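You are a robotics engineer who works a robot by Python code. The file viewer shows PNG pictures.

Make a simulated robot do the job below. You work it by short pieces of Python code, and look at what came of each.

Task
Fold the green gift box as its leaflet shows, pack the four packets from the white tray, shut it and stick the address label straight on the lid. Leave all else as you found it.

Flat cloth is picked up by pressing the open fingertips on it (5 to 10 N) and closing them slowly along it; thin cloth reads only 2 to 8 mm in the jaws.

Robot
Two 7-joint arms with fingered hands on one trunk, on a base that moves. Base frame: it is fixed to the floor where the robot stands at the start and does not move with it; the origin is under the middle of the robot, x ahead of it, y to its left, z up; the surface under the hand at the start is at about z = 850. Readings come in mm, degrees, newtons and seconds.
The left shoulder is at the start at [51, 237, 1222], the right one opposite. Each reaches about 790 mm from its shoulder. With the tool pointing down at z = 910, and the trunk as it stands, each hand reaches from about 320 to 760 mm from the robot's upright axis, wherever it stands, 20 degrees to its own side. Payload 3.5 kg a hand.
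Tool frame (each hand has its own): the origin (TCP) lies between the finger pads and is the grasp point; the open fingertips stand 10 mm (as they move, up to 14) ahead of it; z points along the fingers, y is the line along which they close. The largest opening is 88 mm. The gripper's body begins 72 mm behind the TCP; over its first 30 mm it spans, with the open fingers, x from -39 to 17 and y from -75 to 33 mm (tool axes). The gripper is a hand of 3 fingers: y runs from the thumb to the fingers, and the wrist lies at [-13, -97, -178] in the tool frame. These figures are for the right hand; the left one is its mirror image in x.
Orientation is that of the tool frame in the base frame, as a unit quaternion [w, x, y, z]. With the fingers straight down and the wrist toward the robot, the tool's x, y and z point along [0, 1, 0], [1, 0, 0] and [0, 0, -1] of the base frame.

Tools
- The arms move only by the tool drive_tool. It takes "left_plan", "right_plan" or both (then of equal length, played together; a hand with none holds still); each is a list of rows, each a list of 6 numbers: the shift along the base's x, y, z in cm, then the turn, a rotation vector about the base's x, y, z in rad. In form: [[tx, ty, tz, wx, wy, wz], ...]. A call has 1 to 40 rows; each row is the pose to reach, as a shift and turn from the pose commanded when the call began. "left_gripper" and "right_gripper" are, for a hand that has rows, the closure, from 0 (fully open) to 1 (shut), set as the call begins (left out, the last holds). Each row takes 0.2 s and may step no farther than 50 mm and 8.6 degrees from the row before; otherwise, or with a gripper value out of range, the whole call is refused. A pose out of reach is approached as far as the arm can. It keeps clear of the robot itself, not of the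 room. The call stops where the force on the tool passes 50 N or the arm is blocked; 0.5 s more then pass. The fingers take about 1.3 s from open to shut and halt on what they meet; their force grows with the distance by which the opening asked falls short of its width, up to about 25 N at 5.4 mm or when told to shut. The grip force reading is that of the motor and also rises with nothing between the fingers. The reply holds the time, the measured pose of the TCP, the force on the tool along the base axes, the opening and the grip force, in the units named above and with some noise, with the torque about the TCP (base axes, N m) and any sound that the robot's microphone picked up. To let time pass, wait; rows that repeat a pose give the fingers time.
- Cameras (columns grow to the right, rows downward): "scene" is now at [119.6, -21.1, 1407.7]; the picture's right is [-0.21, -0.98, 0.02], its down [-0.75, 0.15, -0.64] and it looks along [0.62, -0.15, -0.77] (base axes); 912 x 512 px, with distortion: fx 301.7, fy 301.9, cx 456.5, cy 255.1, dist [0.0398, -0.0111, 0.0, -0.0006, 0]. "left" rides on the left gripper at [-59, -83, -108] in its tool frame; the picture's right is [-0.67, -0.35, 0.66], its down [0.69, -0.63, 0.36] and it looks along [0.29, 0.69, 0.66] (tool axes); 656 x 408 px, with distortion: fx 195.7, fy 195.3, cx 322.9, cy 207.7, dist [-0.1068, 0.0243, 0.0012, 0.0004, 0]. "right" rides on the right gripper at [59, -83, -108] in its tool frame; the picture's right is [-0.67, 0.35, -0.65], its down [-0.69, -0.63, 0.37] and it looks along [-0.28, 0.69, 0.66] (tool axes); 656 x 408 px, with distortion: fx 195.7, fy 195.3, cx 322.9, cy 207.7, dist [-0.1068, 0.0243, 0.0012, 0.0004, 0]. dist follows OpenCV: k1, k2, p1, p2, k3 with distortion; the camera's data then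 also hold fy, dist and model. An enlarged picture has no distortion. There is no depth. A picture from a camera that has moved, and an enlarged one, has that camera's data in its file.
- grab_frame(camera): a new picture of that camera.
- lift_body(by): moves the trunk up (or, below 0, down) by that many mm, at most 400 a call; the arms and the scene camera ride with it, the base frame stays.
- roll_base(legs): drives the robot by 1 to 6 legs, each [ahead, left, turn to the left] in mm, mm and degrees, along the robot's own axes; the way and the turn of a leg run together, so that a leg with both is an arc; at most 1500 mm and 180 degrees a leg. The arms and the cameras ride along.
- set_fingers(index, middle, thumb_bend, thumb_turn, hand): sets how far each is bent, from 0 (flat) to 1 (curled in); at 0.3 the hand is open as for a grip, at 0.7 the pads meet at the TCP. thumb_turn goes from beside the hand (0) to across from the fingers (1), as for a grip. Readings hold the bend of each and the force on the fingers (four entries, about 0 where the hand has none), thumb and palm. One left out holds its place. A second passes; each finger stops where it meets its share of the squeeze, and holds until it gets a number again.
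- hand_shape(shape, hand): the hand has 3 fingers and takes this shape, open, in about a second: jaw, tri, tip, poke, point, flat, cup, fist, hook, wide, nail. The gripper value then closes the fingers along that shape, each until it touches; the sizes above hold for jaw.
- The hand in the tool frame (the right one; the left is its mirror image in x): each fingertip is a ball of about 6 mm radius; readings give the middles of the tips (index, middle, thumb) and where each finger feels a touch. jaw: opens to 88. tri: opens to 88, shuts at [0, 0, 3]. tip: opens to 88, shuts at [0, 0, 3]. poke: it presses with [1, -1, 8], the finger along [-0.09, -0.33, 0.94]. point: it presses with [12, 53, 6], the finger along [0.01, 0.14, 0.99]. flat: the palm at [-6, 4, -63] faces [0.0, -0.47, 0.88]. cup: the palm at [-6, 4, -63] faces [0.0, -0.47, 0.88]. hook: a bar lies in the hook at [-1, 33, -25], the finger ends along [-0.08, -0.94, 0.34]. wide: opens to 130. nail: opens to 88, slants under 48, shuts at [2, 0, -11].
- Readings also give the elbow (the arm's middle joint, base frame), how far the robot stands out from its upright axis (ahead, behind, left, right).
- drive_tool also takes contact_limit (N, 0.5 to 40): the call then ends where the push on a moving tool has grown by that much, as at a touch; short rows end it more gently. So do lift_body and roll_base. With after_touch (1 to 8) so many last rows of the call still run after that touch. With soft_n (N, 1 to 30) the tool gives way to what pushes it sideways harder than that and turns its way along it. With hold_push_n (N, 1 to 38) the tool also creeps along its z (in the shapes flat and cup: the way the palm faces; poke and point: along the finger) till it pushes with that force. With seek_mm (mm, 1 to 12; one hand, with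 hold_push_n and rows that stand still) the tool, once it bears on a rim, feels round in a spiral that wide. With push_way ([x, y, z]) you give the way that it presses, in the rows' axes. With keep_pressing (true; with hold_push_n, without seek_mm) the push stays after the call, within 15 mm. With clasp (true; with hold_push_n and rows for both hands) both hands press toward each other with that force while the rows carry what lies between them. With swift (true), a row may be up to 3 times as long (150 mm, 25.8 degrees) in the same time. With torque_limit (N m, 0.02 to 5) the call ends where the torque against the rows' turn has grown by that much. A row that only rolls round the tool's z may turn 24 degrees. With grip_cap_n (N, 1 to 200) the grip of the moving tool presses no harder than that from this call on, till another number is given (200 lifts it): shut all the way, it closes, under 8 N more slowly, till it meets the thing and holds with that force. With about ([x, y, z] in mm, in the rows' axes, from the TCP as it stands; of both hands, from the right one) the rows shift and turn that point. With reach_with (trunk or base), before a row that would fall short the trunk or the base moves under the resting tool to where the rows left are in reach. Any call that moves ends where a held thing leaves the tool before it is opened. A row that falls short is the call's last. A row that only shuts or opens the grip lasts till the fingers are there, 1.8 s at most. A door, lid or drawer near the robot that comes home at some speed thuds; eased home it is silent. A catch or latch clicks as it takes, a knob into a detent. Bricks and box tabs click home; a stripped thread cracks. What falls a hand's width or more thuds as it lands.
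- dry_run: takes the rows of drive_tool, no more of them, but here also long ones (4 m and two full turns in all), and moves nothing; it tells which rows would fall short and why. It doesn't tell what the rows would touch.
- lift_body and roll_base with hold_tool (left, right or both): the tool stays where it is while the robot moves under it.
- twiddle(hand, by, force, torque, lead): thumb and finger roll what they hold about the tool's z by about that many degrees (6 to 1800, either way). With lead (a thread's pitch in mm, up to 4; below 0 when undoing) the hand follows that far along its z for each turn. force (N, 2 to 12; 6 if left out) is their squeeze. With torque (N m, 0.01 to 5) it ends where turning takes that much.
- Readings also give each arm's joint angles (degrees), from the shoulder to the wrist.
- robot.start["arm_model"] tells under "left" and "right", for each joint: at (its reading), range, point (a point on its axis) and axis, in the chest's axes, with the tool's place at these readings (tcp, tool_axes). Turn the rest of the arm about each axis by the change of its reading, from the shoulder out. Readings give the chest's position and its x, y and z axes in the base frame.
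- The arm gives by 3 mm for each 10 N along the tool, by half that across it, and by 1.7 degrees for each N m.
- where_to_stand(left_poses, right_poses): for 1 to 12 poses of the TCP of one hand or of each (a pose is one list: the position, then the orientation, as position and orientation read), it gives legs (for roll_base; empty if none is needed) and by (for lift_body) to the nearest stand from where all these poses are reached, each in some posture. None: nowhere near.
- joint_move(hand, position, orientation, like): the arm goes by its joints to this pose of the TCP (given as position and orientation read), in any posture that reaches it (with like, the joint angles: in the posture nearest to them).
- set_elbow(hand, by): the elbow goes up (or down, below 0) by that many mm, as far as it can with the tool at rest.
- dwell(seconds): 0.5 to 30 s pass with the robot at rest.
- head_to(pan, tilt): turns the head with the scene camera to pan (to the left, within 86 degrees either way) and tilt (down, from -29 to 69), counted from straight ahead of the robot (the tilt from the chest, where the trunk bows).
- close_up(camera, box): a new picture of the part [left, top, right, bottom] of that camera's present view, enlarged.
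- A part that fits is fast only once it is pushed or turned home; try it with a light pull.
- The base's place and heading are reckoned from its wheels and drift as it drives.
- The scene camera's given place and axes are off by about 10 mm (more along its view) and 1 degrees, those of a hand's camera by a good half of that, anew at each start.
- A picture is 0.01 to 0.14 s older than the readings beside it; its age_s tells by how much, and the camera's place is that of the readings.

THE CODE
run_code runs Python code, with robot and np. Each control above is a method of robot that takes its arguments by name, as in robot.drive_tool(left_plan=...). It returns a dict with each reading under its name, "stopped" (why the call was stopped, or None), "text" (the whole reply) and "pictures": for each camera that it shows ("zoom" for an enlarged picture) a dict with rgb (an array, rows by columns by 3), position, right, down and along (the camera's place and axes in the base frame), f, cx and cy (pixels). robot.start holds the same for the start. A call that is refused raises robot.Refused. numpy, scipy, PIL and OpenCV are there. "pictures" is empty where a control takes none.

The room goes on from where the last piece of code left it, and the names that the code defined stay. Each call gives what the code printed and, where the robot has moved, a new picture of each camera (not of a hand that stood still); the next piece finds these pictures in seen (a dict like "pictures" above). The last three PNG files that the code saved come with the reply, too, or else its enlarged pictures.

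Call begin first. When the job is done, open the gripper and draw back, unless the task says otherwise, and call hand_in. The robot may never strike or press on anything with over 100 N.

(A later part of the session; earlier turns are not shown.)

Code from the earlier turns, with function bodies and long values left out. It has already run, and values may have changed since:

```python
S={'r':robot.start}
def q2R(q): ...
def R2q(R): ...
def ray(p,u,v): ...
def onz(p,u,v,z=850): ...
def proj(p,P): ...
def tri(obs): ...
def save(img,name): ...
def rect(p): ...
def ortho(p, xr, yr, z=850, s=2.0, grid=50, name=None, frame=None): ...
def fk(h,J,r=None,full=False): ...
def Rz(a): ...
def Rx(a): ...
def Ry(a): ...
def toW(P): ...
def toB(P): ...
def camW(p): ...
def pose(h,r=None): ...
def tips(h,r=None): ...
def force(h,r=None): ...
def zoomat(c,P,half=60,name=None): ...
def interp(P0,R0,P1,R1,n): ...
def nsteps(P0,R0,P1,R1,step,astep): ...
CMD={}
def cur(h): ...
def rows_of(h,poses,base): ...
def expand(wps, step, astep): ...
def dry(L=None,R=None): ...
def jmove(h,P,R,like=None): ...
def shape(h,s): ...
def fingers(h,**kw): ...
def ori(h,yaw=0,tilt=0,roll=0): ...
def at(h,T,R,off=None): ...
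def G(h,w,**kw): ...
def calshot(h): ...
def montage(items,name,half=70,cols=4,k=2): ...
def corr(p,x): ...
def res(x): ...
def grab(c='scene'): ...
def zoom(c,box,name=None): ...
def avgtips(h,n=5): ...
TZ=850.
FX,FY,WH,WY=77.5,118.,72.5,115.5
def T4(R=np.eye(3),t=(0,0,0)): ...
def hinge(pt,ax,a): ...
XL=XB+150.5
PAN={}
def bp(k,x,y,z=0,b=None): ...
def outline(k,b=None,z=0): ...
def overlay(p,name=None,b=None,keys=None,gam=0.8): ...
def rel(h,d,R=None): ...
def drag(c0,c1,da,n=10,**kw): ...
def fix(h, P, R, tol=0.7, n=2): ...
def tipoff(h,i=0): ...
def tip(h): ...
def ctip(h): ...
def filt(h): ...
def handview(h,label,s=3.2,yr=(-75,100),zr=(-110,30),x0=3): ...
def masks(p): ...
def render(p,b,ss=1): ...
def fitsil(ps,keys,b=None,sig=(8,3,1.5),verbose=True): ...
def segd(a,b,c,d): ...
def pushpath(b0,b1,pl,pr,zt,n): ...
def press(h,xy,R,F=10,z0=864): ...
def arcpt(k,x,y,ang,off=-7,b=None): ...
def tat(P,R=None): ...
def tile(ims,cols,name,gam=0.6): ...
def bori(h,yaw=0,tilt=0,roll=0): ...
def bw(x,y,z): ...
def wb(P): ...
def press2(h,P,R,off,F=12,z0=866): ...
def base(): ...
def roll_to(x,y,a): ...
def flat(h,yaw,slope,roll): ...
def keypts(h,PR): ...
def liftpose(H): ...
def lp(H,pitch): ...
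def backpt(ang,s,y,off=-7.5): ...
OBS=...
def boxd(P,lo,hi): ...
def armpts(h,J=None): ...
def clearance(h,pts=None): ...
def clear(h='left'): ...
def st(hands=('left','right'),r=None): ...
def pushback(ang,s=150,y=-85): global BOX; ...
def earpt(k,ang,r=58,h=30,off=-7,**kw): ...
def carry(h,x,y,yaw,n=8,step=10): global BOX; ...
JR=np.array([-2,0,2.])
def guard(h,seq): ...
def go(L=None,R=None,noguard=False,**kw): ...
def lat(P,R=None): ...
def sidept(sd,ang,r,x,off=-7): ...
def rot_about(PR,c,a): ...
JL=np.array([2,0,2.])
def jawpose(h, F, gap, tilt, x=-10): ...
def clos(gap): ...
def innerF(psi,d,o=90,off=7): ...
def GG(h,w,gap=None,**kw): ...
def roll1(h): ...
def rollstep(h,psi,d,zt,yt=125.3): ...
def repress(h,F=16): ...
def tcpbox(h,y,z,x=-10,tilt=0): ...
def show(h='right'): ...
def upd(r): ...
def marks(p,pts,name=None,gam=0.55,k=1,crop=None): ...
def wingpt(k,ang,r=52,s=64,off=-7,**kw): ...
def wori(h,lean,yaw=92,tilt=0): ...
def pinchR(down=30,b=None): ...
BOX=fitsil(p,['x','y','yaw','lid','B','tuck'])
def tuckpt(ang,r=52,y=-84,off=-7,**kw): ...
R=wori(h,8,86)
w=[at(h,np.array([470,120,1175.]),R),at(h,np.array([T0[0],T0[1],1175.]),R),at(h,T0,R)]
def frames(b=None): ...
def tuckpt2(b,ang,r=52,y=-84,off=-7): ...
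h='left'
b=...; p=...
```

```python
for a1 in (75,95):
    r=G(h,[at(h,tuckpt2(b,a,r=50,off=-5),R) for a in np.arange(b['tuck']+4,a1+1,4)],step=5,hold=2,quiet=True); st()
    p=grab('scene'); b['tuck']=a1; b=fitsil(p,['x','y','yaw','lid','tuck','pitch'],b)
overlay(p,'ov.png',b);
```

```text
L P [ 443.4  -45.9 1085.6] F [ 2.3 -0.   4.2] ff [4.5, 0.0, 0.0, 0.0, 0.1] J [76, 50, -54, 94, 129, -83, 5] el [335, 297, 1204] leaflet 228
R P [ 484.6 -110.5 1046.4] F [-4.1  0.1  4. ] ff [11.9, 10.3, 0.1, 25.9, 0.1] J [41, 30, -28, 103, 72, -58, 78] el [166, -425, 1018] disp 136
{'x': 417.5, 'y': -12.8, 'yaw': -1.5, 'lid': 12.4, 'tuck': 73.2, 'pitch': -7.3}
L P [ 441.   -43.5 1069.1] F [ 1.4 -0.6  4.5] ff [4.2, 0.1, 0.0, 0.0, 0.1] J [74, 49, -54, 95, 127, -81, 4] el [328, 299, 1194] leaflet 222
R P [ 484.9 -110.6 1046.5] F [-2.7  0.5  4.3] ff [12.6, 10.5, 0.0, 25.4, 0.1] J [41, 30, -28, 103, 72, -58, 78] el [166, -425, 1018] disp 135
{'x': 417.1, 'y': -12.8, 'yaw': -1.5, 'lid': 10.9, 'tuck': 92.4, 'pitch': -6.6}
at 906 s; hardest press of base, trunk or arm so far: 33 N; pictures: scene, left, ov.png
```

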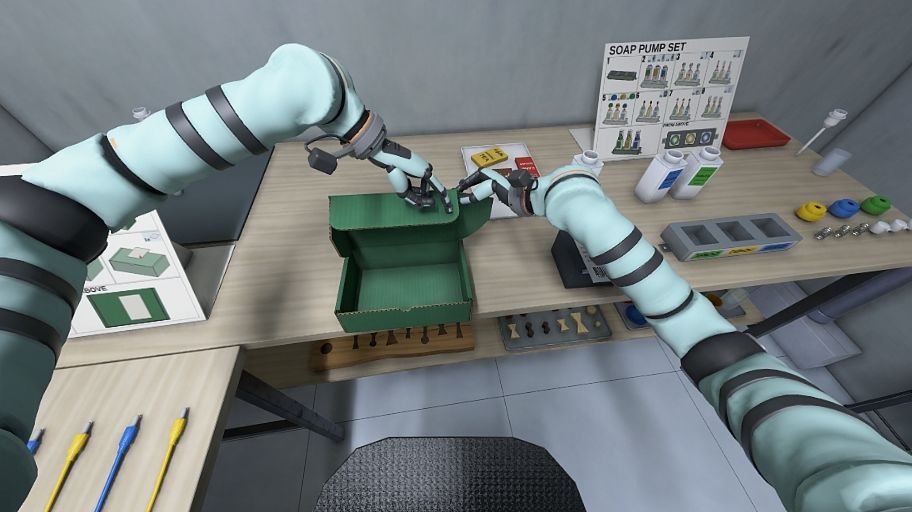

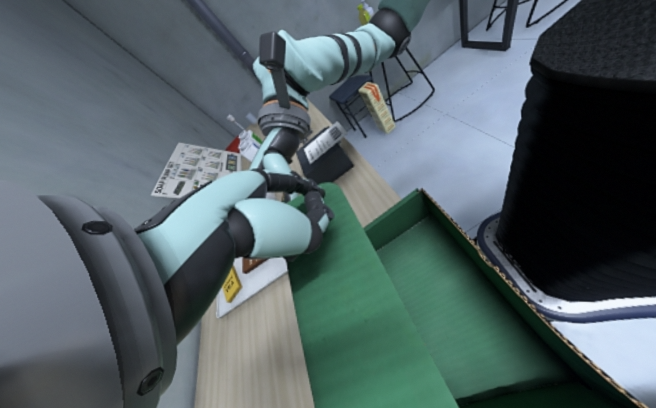

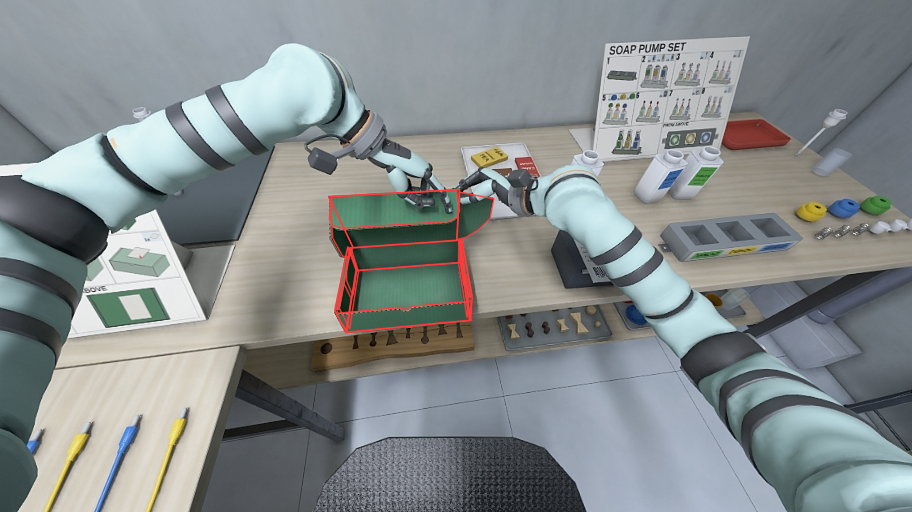

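```python
r=G(h,[at(h,tuckpt2(b,a,r=50,off=-5),R) for a in (97,101,105,109,112)],step=4,hold=2,quiet=True); st()
p=grab('scene'); b['tuck']=110; b=fitsil(p,['x','y','yaw','lid','tuck','pitch'],b); overlay(p,'ov0.png',b)
r=G(h,[at(h,tuckpt2(b,a,r=50,off=-7),R) for a in np.arange(104,50,-6)],step=6,hold=2,quiet=True); st()
G(h,[rel(h,(0,10,40)),rel(h,(-10,160,50))],quiet=True); st()
p=grab('scene'); b['tuck']=78; b['pitch']=-2; b['lid']=3; b=fitsil(p,['x','y','yaw','lid','tuck','pitch'],b); overlay(p,'ov.png',b);
```

```text
L P [ 445.7  -45.  1053.4] F [-0.6 -0.   4.6] ff [3.8, 0.0, 0.0, 0.0, 0.0] J [73, 48, -54, 94, 125, -81, 2] el [327, 295, 1183] leaflet 218
R P [ 487.2 -110.3 1047. ] F [-0.6 -0.1  4.6] ff [13.9, 11.2, 0.0, 25.2, 0.0] J [41, 30, -28, 103, 72, -58, 78] el [166, -425, 1018] disp 135
{'x': 418.0, 'y': -13.3, 'yaw': -1.6, 'lid': 7.8, 'tuck': 109.9, 'pitch': -4.7}
L P [ 452.4  -44.6 1100.8] F [0.  0.2 0.2] ff [0.0, 0.0, 0.0, 0.1, 0.0] J [79, 49, -54, 91, 131, -85, 5] el [332, 292, 1214] leaflet 231
R P [ 487.7 -110.3 1047.2] F [ 0.4 -0.3  5. ] ff [14.2, 11.2, 0.0, 25.0, 0.0] J [41, 30, -28, 103, 72, -58, 79] el [166, -425, 1018] disp 134
L P [ 441.7  117.1 1153.3] F [-0.   0.1 -0.6] ff [0.0, 0.0, 0.1, 0.0, 0.0] J [72, 73, -46, 97, 152, -97, -5] el [266, 396, 1248] leaflet 247
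R P [ 486.  -111.5 1046.1] F [ 0.4 -2.   5.8] ff [14.2, 11.2, 0.0, 25.1, 0.0] J [41, 30, -28, 103, 72, -58, 78] el [164, -422, 1023] disp 136
{'x': 418.5, 'y': -13.1, 'yaw': -1.2, 'lid': 2.3, 'tuck': 75.8, 'pitch': -1.3}
at 913 s; hardest press of base, trunk or arm so far: 33 N; pictures: scene, left, ov0.png, ov.png
```

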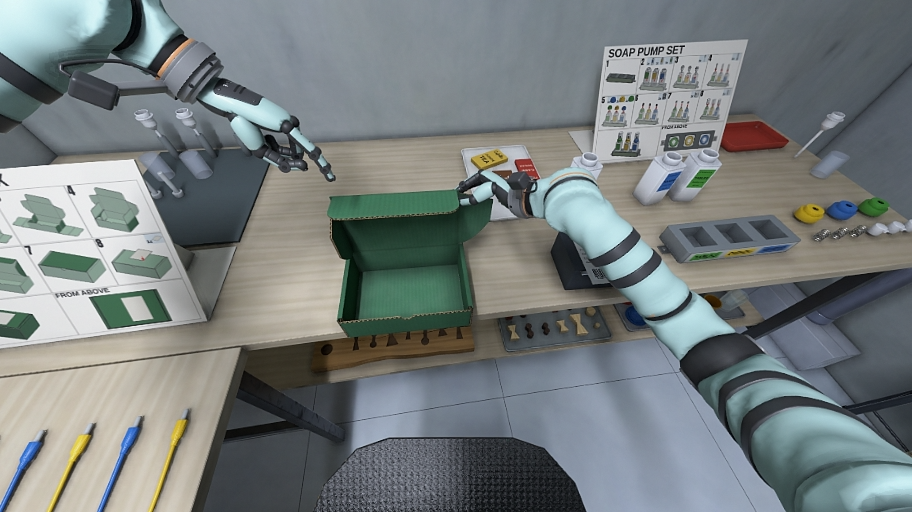

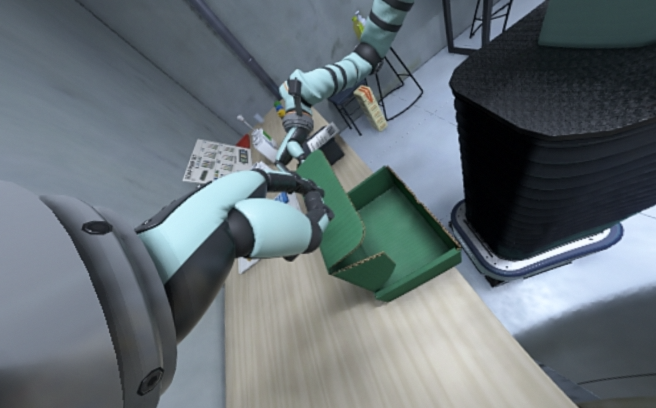

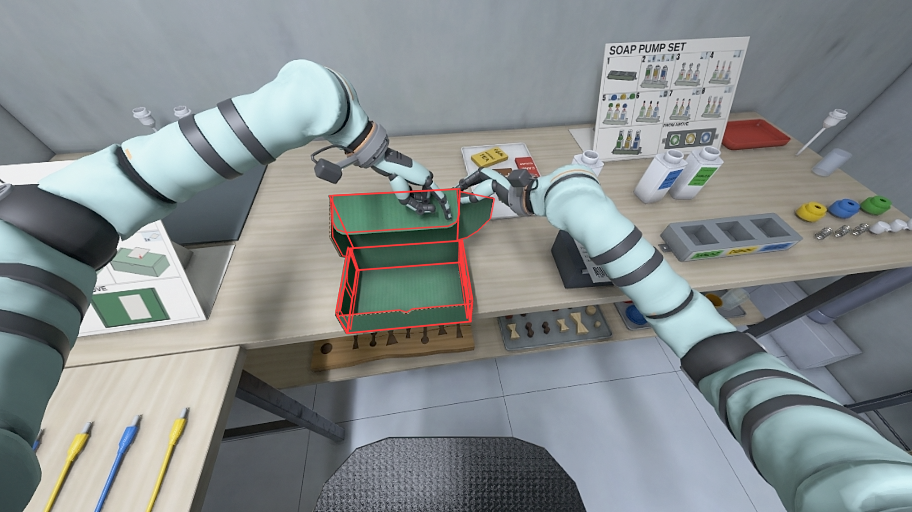

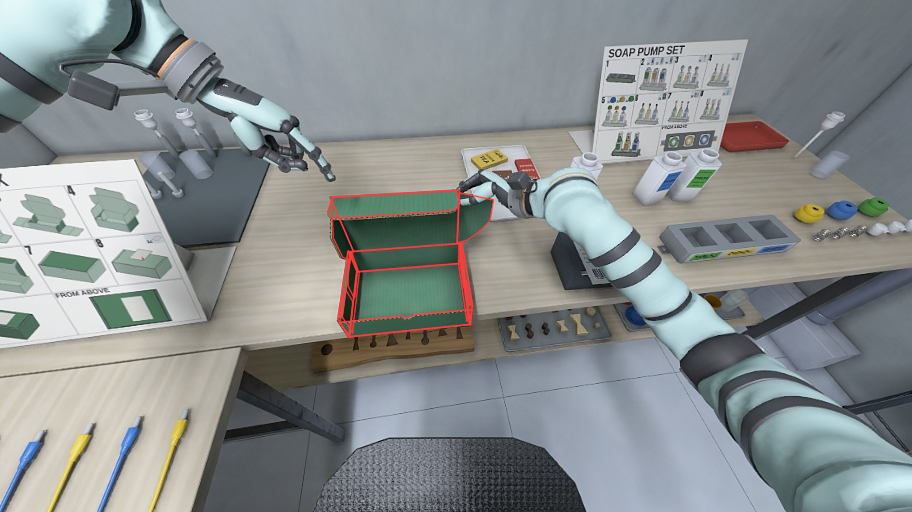

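```python
h='right'
G(h,rel(h,(0,0,1.5)),quiet=True)
GG(h,[cur(h)],gap=36,hold=5,quiet=True); st(h)
P,R=cur(h); G(h,[(P+np.array([0,-25,5]),R),(P-R[:,2]*100+np.array([0,0,0]),R)],step=12,quiet=True); st(h)
p=grab('scene'); b['pitch']=0; BOX=fitsil(p,['x','y','yaw','lid','B','tuck','wL','wR'],b); overlay(p,'ov.png')
print(JL,JR, S['r']['text'][-900:])
```

```text
R P [ 486.2 -112.  1045.7] F [-0.1  0.   0.6] ff [0.0, 0.0, 0.0, 0.0, 0.0] J [41, 30, -28, 103, 72, -58, 78] el [163, -423, 1025] disp 136
R P [ 482.4 -197.  1097.3] F [-0.4 -0.1  0.7] ff [0.0, 0.0, 0.0, 0.0, 0.1] J [41, 42, -21, 104, 90, -62, 73] el [147, -481, 1059] disp 178
{'x': 420.4, 'y': -12.8, 'yaw': -1.2, 'lid': 1.0, 'B': 91.4, 'tuck': 76.0, 'wL': 94.5, 'wR': 2.1}
[2. 0. 2.] [-2.  0.  2.] , 1249.1]
right_position: [607.6, -63.5, 1097.3]
right_orientation: [-0.297, 0.697, 0.514, 0.401]
right_force: [-0.4, 0.0, 0.7]
right_ft_torque: [0.01, -0.01, 0.02]
right_grip_width: 24.9
right_grasp_force: 0.0
right_shape: jaw
right_bend: [0.58, 0.59, 0.59, 1.0]
right_finger forces: [0.0, 0.0, 0.0, 0.0, 0.0, 0.1]
right_fingertips: [[5.7, 17.2, 3.0], [-10.3, 17.9, 3.5], [0.7, -19.2, 1.9]]
right_joint angles: [41.3, 42.4, -20.6, 104.5, 89.8, -61.5, 73.1]
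right_elbow: [210.2, -251.5, 1059.2]
right joints allow a turn about the tool's z of: [110.0, -110.0]
trunk travel left (down, up): [-293.0, 162.0]
robot x, y, heading: [148.0, 222.5, -22.8]
stands out: [584.0, 246.0, 545.0, 486.0]
chest position: [147.1, 221.4, 1217.5]
chest axes: [[0.9202, -0.3845, -0.0734], [0.3855, 0.9227, -0.0001], [0.0678, -0.0282, 0.9973]]
head pan, tilt: [0.1, 48.0]
hardest press of base, trunk or arm so far: 33 N
at 919 s; hardest press of base, trunk or arm so far: 33 N; pictures: scene, right, ov.png
```

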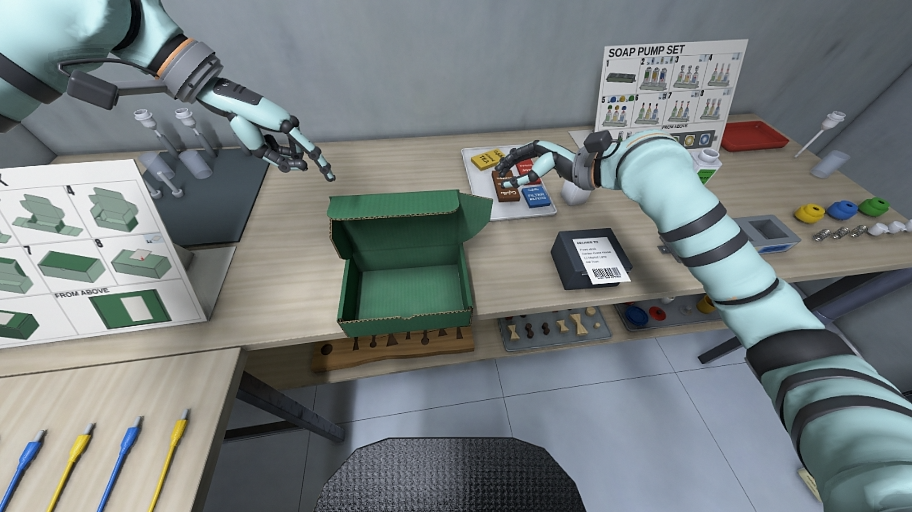

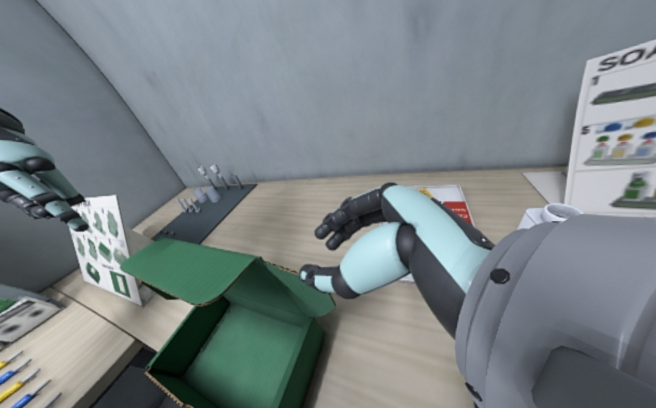

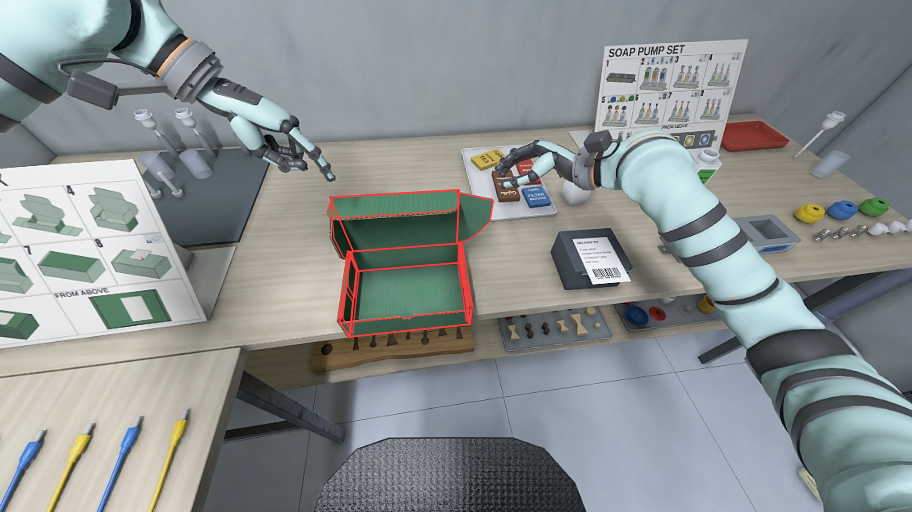

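```python
r=upd(robot.roll_base(legs=[[0,0,15]],hold_tool='both')); CMD.clear(); print(r['stopped'],base()); st()
shape('left','jaw'); shape('right','point')
Rl=bori('left',25,1.5)
wl=[(bw(-90,60,260),Rl),(bw(-85,10,130),Rl),(bw(-3,0,100),Rl),(bw(-3,0,25),Rl)]
dry(L=wl); print([keypts('left',x) for x in wl])
h='right'; Rr=wori(h,10,90); T0=wingpt('wR',-12)
wr=[at(h,np.array([470,-185,1100.]),Rr),at(h,np.array([T0[0]+3,T0[1]-2,1100.]),Rr),at(h,T0,Rr)]
dry(R=wr+[at(h,wingpt('wR',a),Rr) for a in (45,90,122)]); print([keypts(h,x) for x in wr])
```

```text
None (np.float64(-31.058711828332804), np.float64(-39.79455263681926), 7.4)
L P [ 442.1  118.4 1152.8] F [-0.2  0.4  0.1] ff [0.0, 0.0, 0.1, 0.1, 0.0] J [84, 48, -52, 79, 150, -104, -7] el [240, 367, 1245] leaflet 255
R P [ 484.1 -195.6 1097.5] F [-0.3  1.1  0.5] ff [0.0, 0.0, 0.0, 0.1, 0.0] J [20, 58, -4, 118, 89, -57, 79] el [163, -508, 1069] disp 177
left jaw [[-5.8, 48.8, 3.0], [9.1, 41.7, 3.6], [-0.8, -45.4, 3.3]] [0.31, 0.37, 0.32, 0.97]
right point [[12.3, 54.7, -1.1], [-7.2, -7.0, -43.1], [16.0, 28.8, -24.5]] [0.27, 0.96, 0.99, 0.6]
every row is in reach
left fingertips at the last pose, as now bent (base frame): [[624.0, 96.0, 873.0], [634.0, 106.0, 873.0], [553.0, 165.0, 873.0]]
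[{'wrist': [246, 105, 1285], 'flange': [285, 86, 1221], 'cam': [229, 34, 1216]}, {'wrist': [250, 55, 1155], 'flange': [289, 36, 1091], 'cam': [233, -16, 1086]}, {'wrist': [332, 44, 1125], 'flange': [371, 24, 1061], 'cam': [314, -28, 1056]}, {'wrist': [332, 44, 1050], 'flange': [371, 24, 986], 'cam': [314, -28, 981]}]
every row is in reach
right fingertips at the last pose, as now bent (base frame): [[595.0, 44.0, 984.0], [606.0, -21.0, 1026.0], [589.0, 19.0, 1007.0]]
[{'wrist': [523, -335, 1271], 'flange': [512, -293, 1206], 'cam': [440, -320, 1215]}, {'wrist': [563, -324, 1271], 'flange': [553, -282, 1206], 'cam': [481, -308, 1215]}, {'wrist': [560, -322, 1159], 'flange': [550, -280, 1094], 'cam': [478, -306, 1102]}]
at 924 s; hardest press of base, trunk or arm so far: 33 N; pictures: scene, right
```

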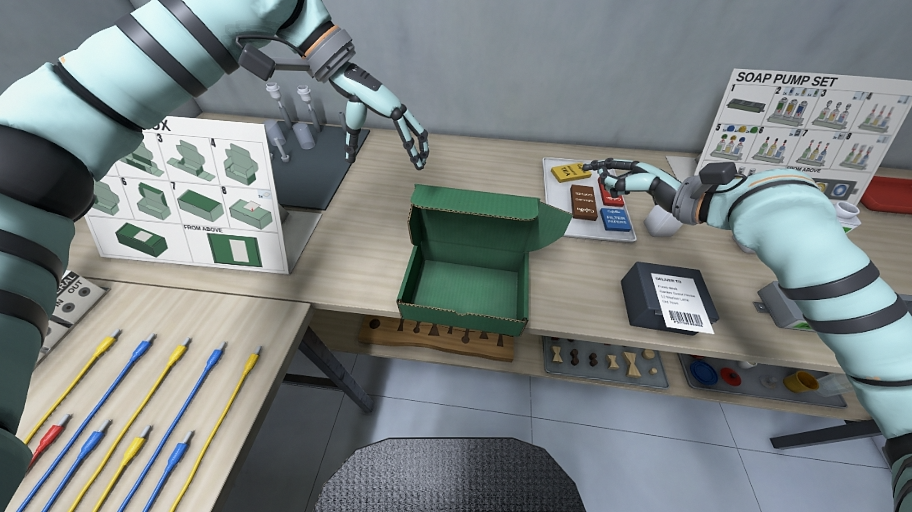

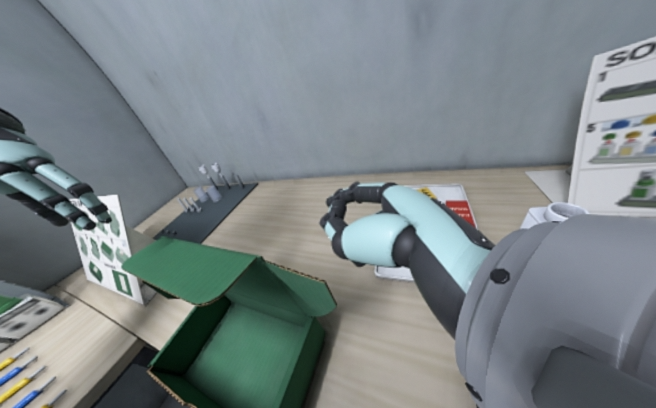

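```python
wl=[(bw(-62,70,290),Rl),(bw(-62,15,125),Rl),(bw(-3,0,98),Rl)]
go(L=wl[:1],R=wr[:1],lg=0.0,quiet=True); st()
G('left',wl[1:],quiet=True); st('left')
p=grab('scene'); BOX=fitsil(p,['x','y','yaw','lid','B','tuck','wR'])
press2('left',bw(-1,0,0),Rl,JL,F=19)
T0=wingpt('wR',-12)
G('right',[at('right',np.array([T0[0]+3,T0[1]-2,1100.]),Rr)],quiet=True)
G('right',[at('right',T0,Rr)],step=15,quiet=True); st()
```

```text
L P [ 358.6   60.  1141.1] F [-0.1 -0.7 -0.3] ff [0.0, 0.1, 0.0, 0.0, 0.0] J [95, 60, -66, 129, 98, -84, 86] el [204, 396, 1303] ltable 328
R P [ 480.9 -235.6 1097.4] F [ 0.7 -0.  -0.7] ff [0.0, 0.0, 0.1, 0.1, 0.0] J [56, 56, -21, 83, 147, -123, 0] el [282, -451, 1155] disp 196
L P [416.3 -13.2 947.4] F [-0.3  0.1 -0.4] ff [0.1, 0.1, 0.1, 0.1, 0.0] J [76, 35, -79, 109, 62, -75, 87] el [258, 319, 1162] table 224
{'x': 419.9, 'y': -11.2, 'yaw': -1.7, 'lid': 1.5, 'B': 91.3, 'tuck': 73.8, 'wR': 0.1}
L P [417.  -14.7 860.8] F [-2.7  2.8 18.3] ff [0.1, 8.5, 0.0, 9.9, 0.1] J [66, 30, -82, 100, 48, -67, 83] el [242, 307, 1108] table 138
L P [417.4 -14.7 860.9] F [-3.2  2.9 20.6] ff [0.0, 10.0, 0.0, 10.2, 0.0] J [66, 30, -82, 100, 48, -67, 84] el [243, 307, 1107] table 138
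R P [ 516.  -221.8  983.3] F [-0.5  0.4  0. ] ff [0.0, 0.0, 0.1, 0.0, 0.0] J [51, 43, -20, 69, 130, -118, -16] el [288, -406, 1097] disp 136
at 944 s; hardest press of base, trunk or arm so far: 33 N; pictures: scene, right, left
```

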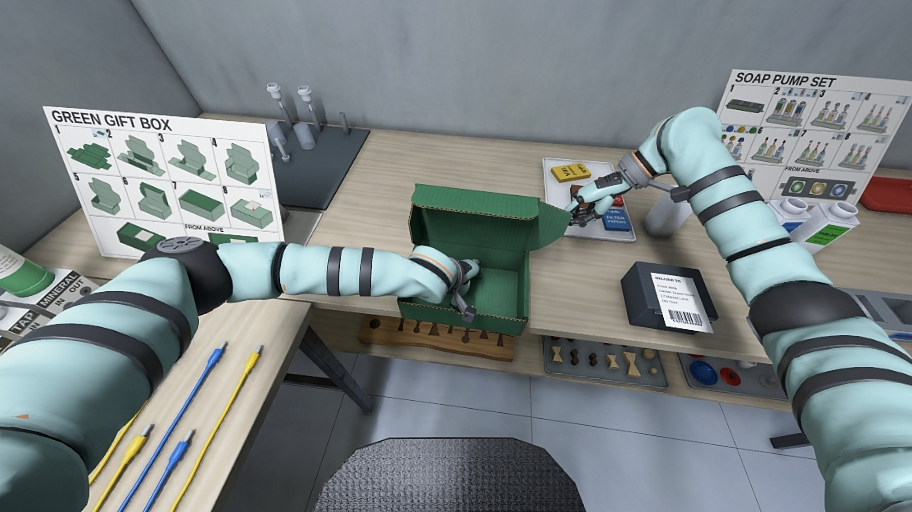

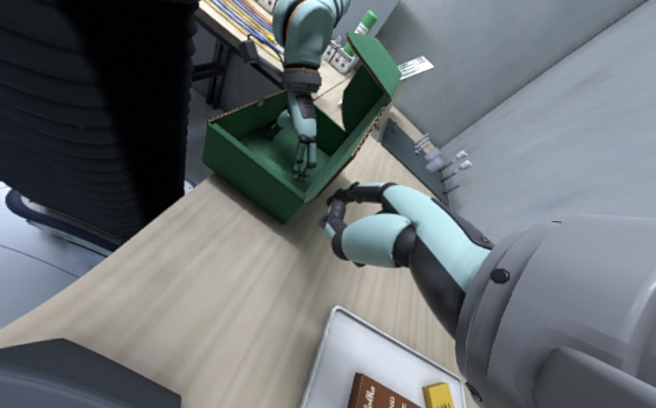

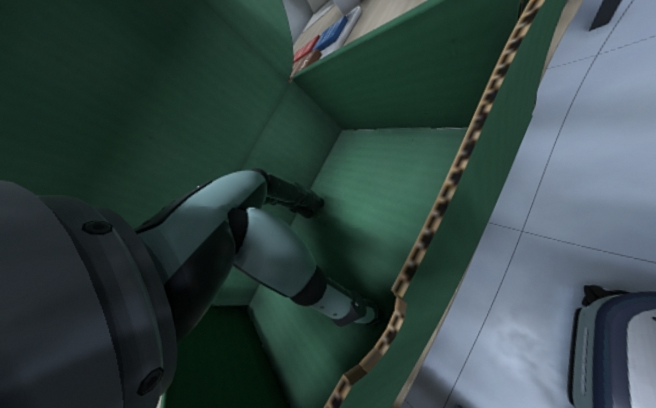

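```python
h='right'; b=dict(BOX)
r=G(h,[at(h,wingpt('wR',a,r=50),Rr) for a in np.arange(-6,41,5)],step=5,hold=2,quiet=True); st()
p=grab('scene'); b.update(wR=15,B=96,lid=3); b=fitsil(p,['lid','wR','B'],b)
Rr=wori(h,8,90)
for a1 in (38,):
    r=G(h,[at(h,wingpt('wR',a,r=50,B=b['B'],lid=b['lid']),Rr) for a in np.arange(b['wR']+6,a1+3,5)],step=5,hold=2,quiet=True); st()
    p=grab('scene'); b['wR']=a1; b=fitsil(p,['lid','wR','B'],b)
overlay(p,'ov.png',b);
```

```text
L P [418.  -14.5 861.1] F [-3.7  3.9 20.5] ff [0.1, 10.5, 0.0, 10.0, 0.1] J [66, 30, -82, 100, 48, -67, 84] el [243, 307, 1107] table 138
R P [ 473.3 -216.1  982.2] F [ 2.4 -2.4 -0.7] ff [3.1, 0.0, 0.0, 0.0, 0.1] J [44, 47, -20, 84, 130, -114, -10] el [264, -433, 1082] disp 134
{'lid': 4.5, 'wR': 24.4, 'B': 93.8}
L P [417.8 -14.1 861.2] F [-3.9  3.8 20.8] ff [0.0, 11.0, 0.0, 9.7, 0.1] J [66, 30, -82, 100, 48, -67, 84] el [243, 307, 1107] table 139
R P [ 462.1 -216.3  980.5] F [ 2.5 -0.6  0.9] ff [2.5, 0.0, 0.0, 0.0, 0.0] J [41, 48, -18, 89, 128, -112, -10] el [252, -440, 1075] disp 134
{'lid': 8.7, 'wR': 38.4, 'B': 93.2}
at 952 s; hardest press of base, trunk or arm so far: 33 N; pictures: scene, right, ov.png
```

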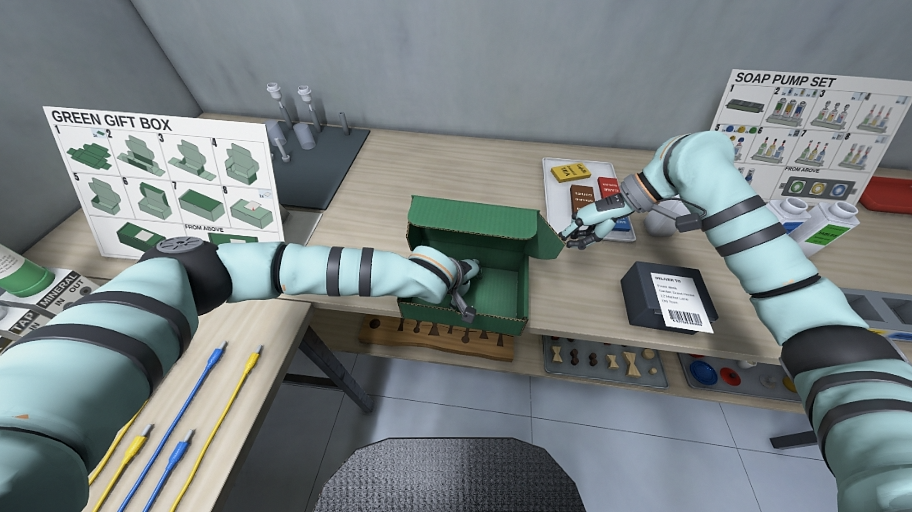

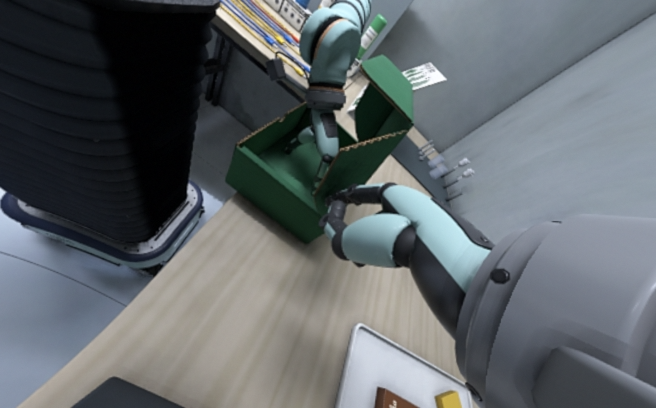

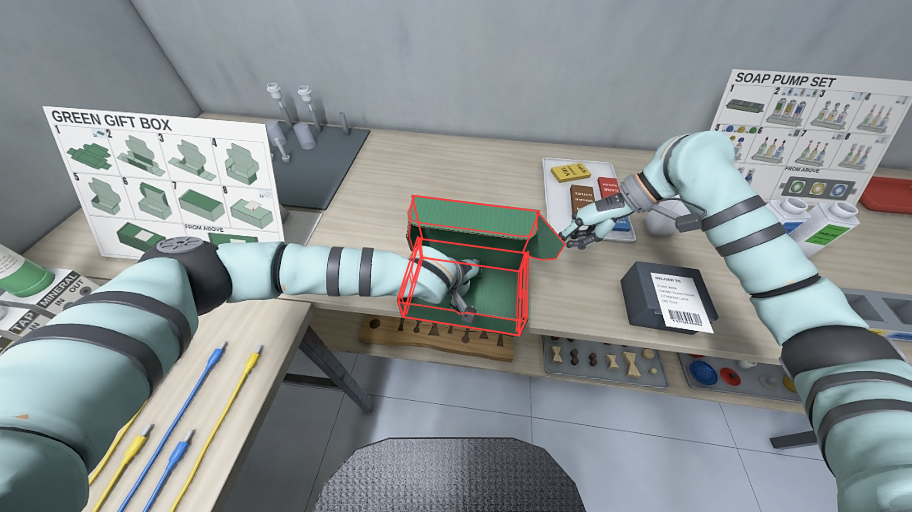

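```python
for a0,a1,Bb,ld in ((43,63,93,7.5),(68,88,92.5,5),(92,106,91.5,2.5)):
    r=G(h,[at(h,wingpt('wR',a,r=47,s=68,B=Bb,lid=ld),Rr) for a in np.arange(a0,a1+1,5)],step=5,hold=2,quiet=True); st(h)
    p=grab('scene'); b['wR']=a1; b['B']=Bb; b=fitsil(p,['lid','wR'],b)
overlay(p,'ov.png',b);
```

```text
R P [ 450.7 -200.6  980.3] F [ 1.9 -1.9 -0.3] ff [2.2, 0.0, 0.1, 0.1, 0.0] J [40, 47, -18, 94, 126, -111, -7] el [249, -444, 1070] disp 131
{'lid': 5.4, 'wR': 67.8}
R P [ 445.9 -182.8  981.6] F [ 0.5 -2.1 -0.1] ff [2.1, 0.1, 0.1, 0.1, 0.0] J [41, 46, -20, 95, 124, -110, -5] el [253, -435, 1067] disp 130
{'lid': 3.5, 'wR': 90.6}
R P [ 449.2 -168.3  986.1] F [ 0.3 -1.9 -0.5] ff [1.9, 0.1, 0.1, 0.0, 0.0] J [43, 44, -21, 94, 124, -110, -4] el [261, -423, 1067] disp 129
{'lid': 1.9, 'wR': 106.0}
at 962 s; hardest press of base, trunk or arm so far: 33 N; pictures: scene, right, ov.png
```

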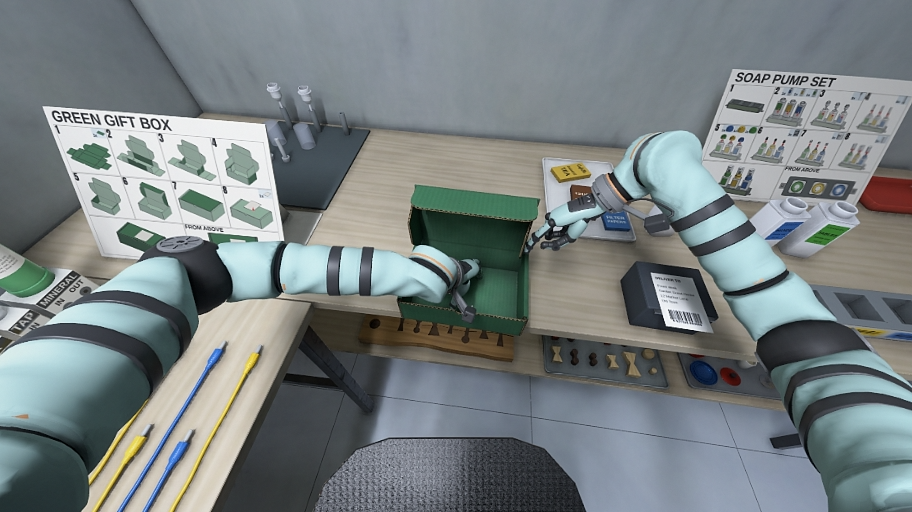

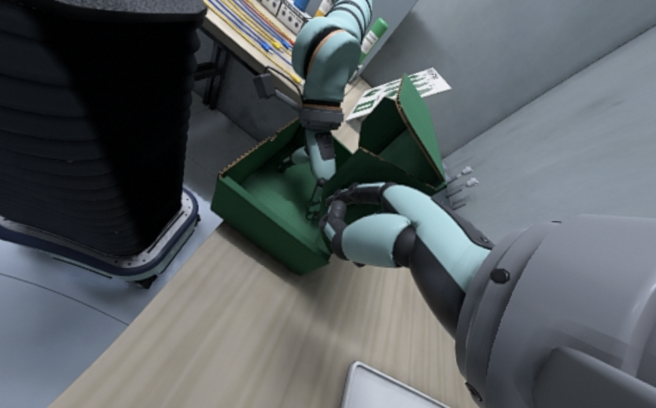

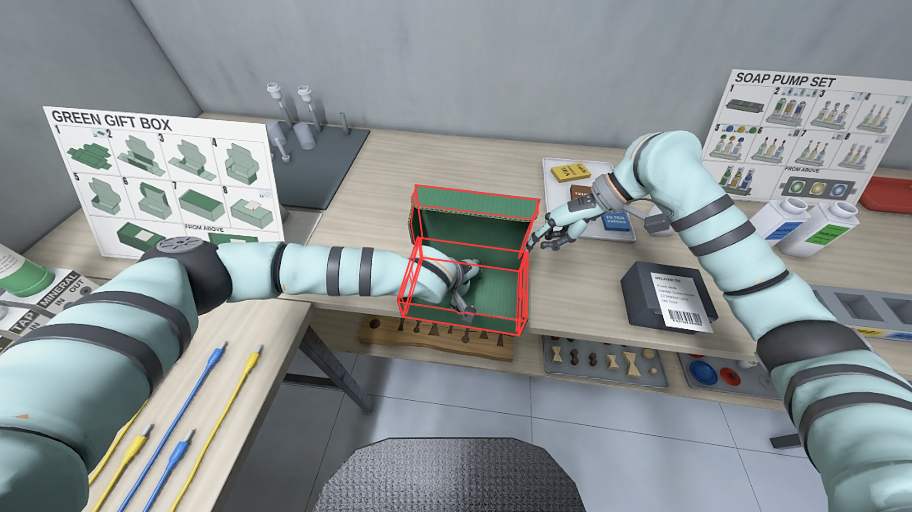

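```python
Rr2=wori(h,8,90,8)
r=G(h,[at(h,wingpt('wR',a,r=46,s=68,B=90.5,lid=-0.5),Rr2) for a in np.arange(106,123,4)],step=4,hold=2,quiet=True); st(h)
p=grab('scene'); b['wR']=122; b['B']=90.5; b=fitsil(p,['lid','wR'],b); print(wb(tip(h))); overlay(p,'ov0.png',b)
r=G(h,[at(h,wingpt('wR',a,r=46,s=68,B=90.5,lid=0),Rr2) for a in np.arange(115,55,-8)],step=6,hold=2,quiet=True); st(h)
G(h,[rel(h,(0,-30,15)),rel(h,(-10,-40,100))],quiet=True)
G('left',[rel('left',(0,0,15)),(bw(-3,0,98),Rl),(bw(-62,15,125),Rl),(bw(-70,130,200),Rl)],quiet=True); st()
p=grab('scene'); b['wR']=92; b=fitsil(p,['x','y','yaw','lid','wR','wL','B','tuck'],b); overlay(p,'ov.png',b)
zoomat('scene',bw(20,0,130),110,'z.png');
```

```text
R P [ 461.6 -153.   981.6] F [-0.7 -2.2  0.3] ff [2.2, 0.1, 0.0, 0.1, 0.0] J [41, 41, -17, 90, 123, -106, -10] el [251, -410, 1051] disp 113
{'lid': -1.1, 'wR': 122.0}
[ 34.8 -88.9 140.5]
R P [ 464.7 -201.2  980.2] F [-0.2 -0.1 -0.2] ff [0.0, 0.0, 0.0, 0.1, 0.1] J [38, 45, -14, 88, 128, -109, -14] el [246, -433, 1058] disp 120
L P [ 352.9  123.8 1050.1] F [-0.1  0.5 -0.2] ff [0.0, 0.1, 0.1, 0.0, 0.0] J [78, 70, -70, 135, 79, -72, 78] el [161, 446, 1252] ltable 317
R P [ 457.1 -242.6 1082. ] F [-0.1 -0.3  0. ] ff [0.0, 0.1, 0.1, 0.0, 0.0] J [44, 58, -12, 92, 145, -114, -5] el [251, -474, 1124] disp 185
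{'x': 420.2, 'y': -12.1, 'yaw': -1.2, 'lid': 0.5, 'wR': 93.3, 'wL': 93.2, 'B': 90.3, 'tuck': 75.2}
at 975 s; hardest press of base, trunk or arm so far: 33 N; pictures: scene, right, left, ov0.png, ov.png, z.png
```

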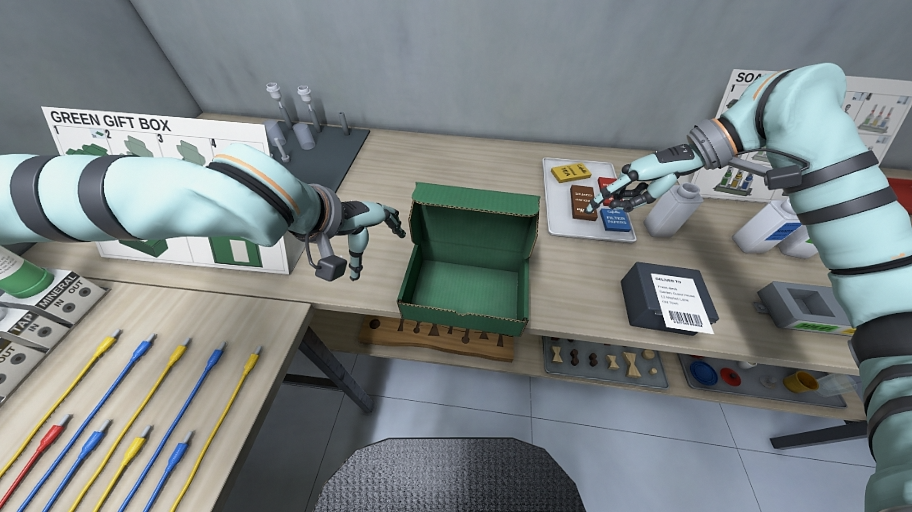

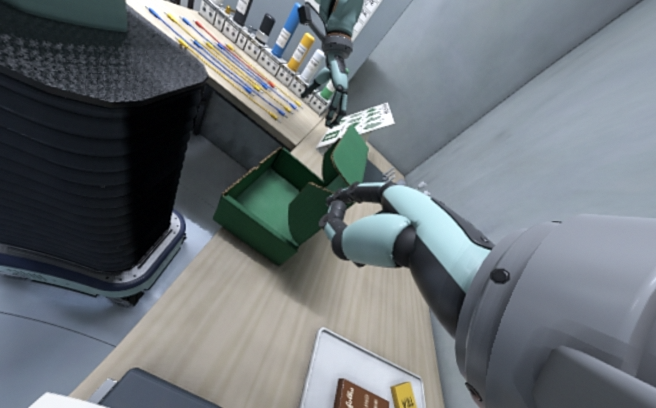

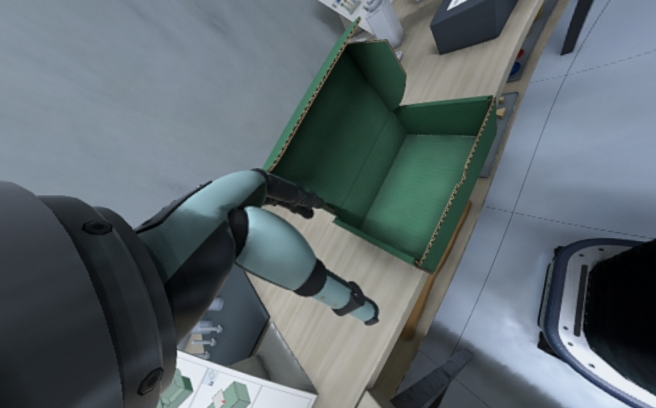

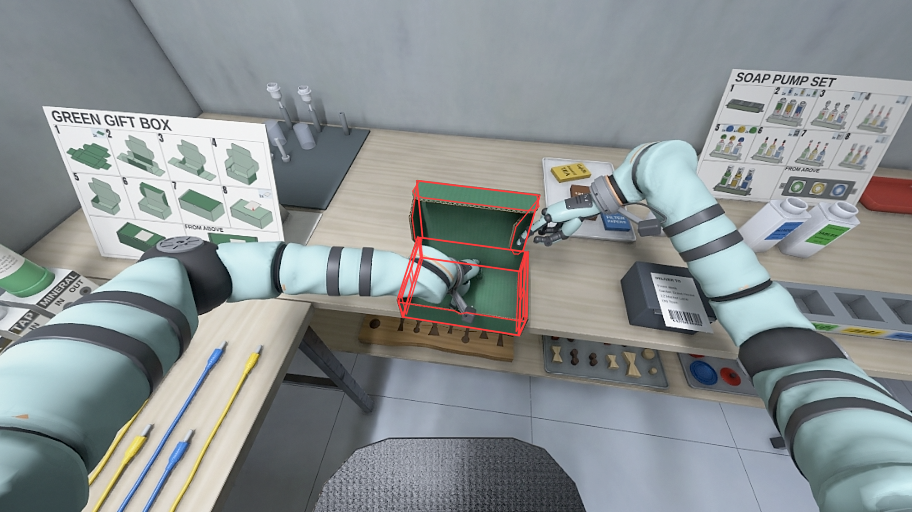

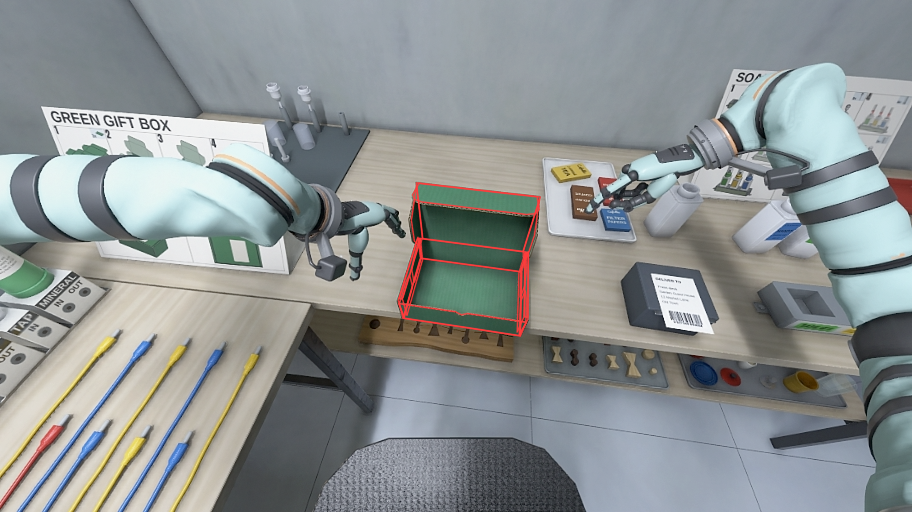

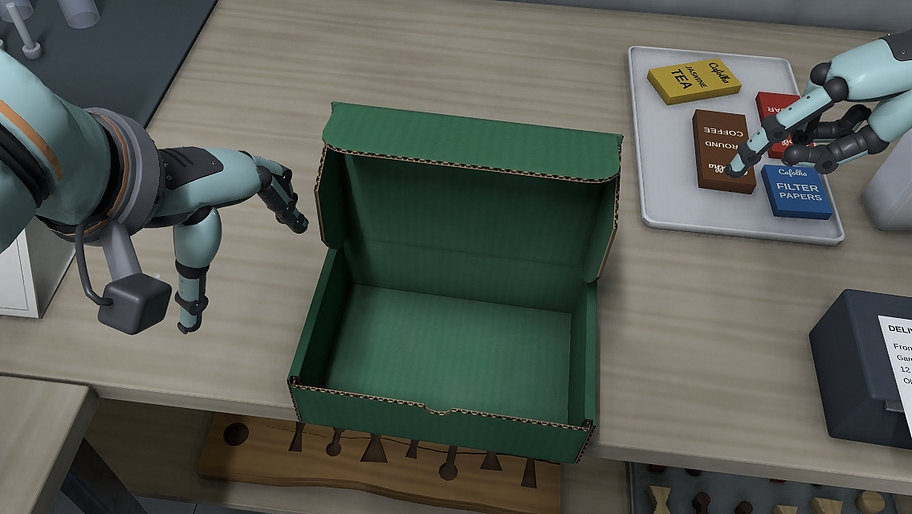

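```python
BOX=dict(b)
shape('right','jaw')
G('right',[(np.array([400,-470,1130.]),ori('right',40,5))],quiet=True); st('right')
print(OBS)
zt1=zoomat('scene',np.array([775,-310,865.]),62,'tray1.png')
ortho(zt1,(600,960),(-440,-170),z=873,s=2.4,name='trayo.png');
```

```text
right jaw [[4.5, 49.1, 2.2], [-10.1, 46.3, 4.5], [1.5, -45.1, 2.3]] [0.32, 0.34, 0.32, 0.96]
R P [ 398.6 -471.3 1130.8] F [-0.   0.1  0. ] ff [0.0, 0.0, 0.1, 0.0, 0.0] J [-3, 73, 39, 104, 132, -104, 9] el [76, -565, 1147] disp 315
{'disp': ((392, -468, 850), (508, -347, 924)), 'bottle': ((645, -505, 850), (705, -440, 990)), 'table': ((346, -1500, 800), (1010, 1000, 850)), 'ltable': ((-900, 303, 800), (346, 1000, 862)), 'tray': ((615, -415, 850), (945, -190, 880))}
at 979 s; hardest press of base, trunk or arm so far: 33 N; pictures: scene, right, tray1.png, trayo.png
```

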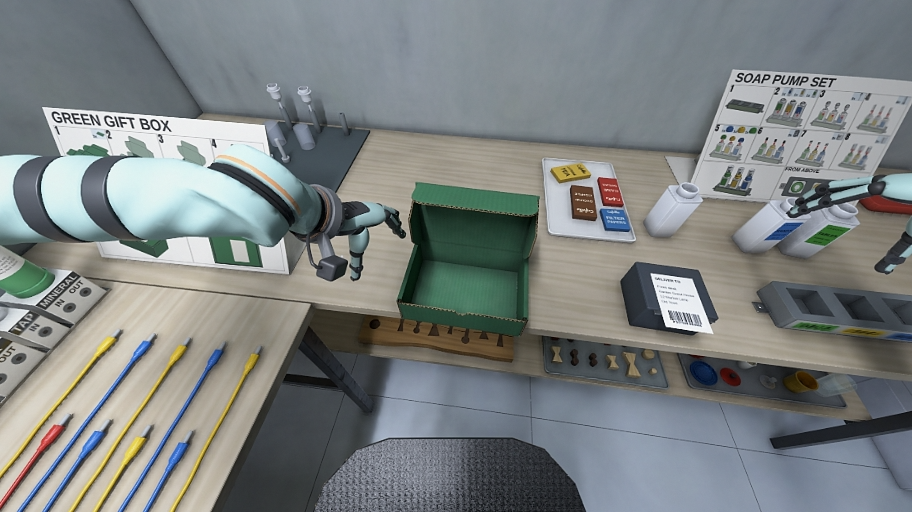

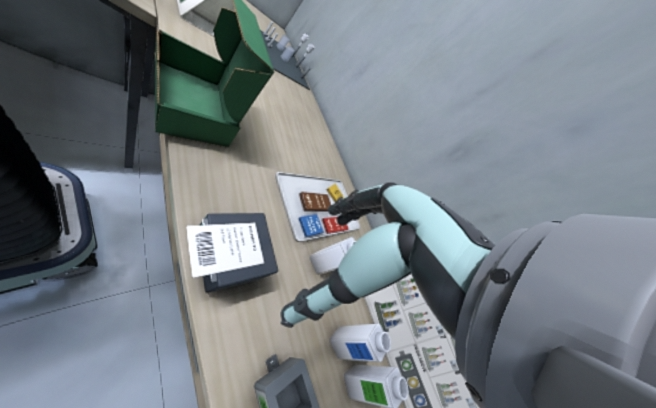

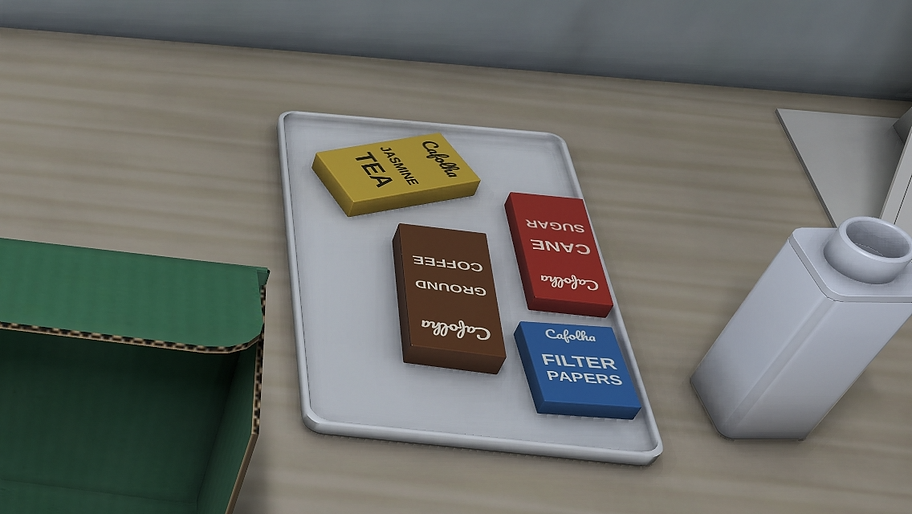

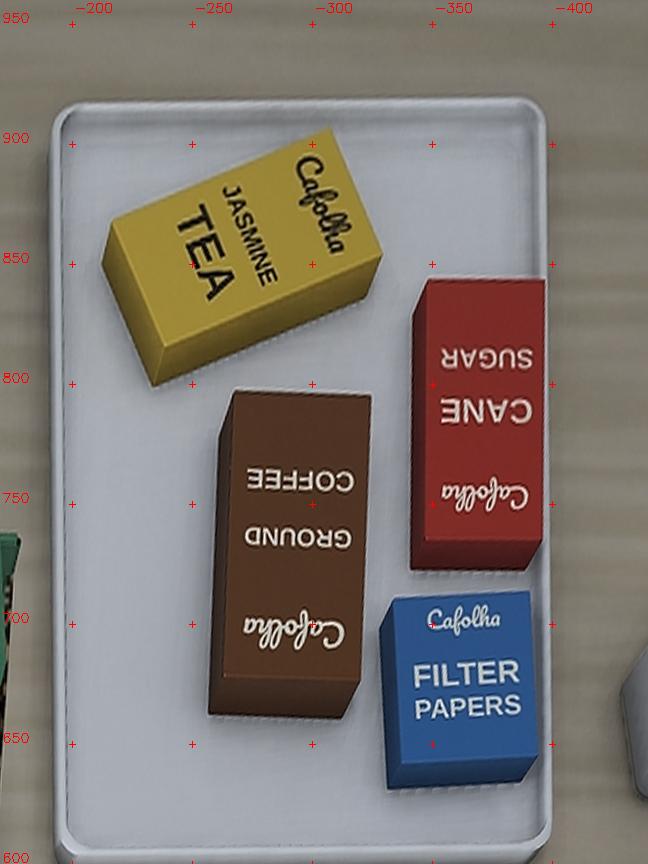

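```python
h='left'
Rq=Ry(-14)@ori(h,94,0)
tp=np.array([[-5,49,2],[9,50,3],[0,-50,1.]]); print(np.round(tp@Rq.T,1))
w=[(np.array([335,60,1020.]),Rq),(np.array([315,-12,960.]),Rq),(np.array([318,-12,885.]),Rq)]
dry(L=w); print([keypts(h,x) for x in w])
```

```text
[[ -7.7 -48.5  -4. ]
 [  6.1 -50.5  -1.6]
 [  3.6  49.9  -0.1]]
every row is in reach
left fingertips at the last pose, as now bent (base frame): [[477.0, 113.0, 879.0], [490.0, 106.0, 882.0], [512.0, 205.0, 883.0]]
[{'wrist': [311, 156, 1197], 'flange': [324, 114, 1133], 'cam': [257, 147, 1112]}, {'wrist': [291, 84, 1137], 'flange': [304, 42, 1073], 'cam': [237, 75, 1052]}, {'wrist': [294, 84, 1062], 'flange': [307, 42, 998], 'cam': [240, 75, 977]}]
at 979 s; hardest press of base, trunk or arm so far: 33 N; pictures: scene
```

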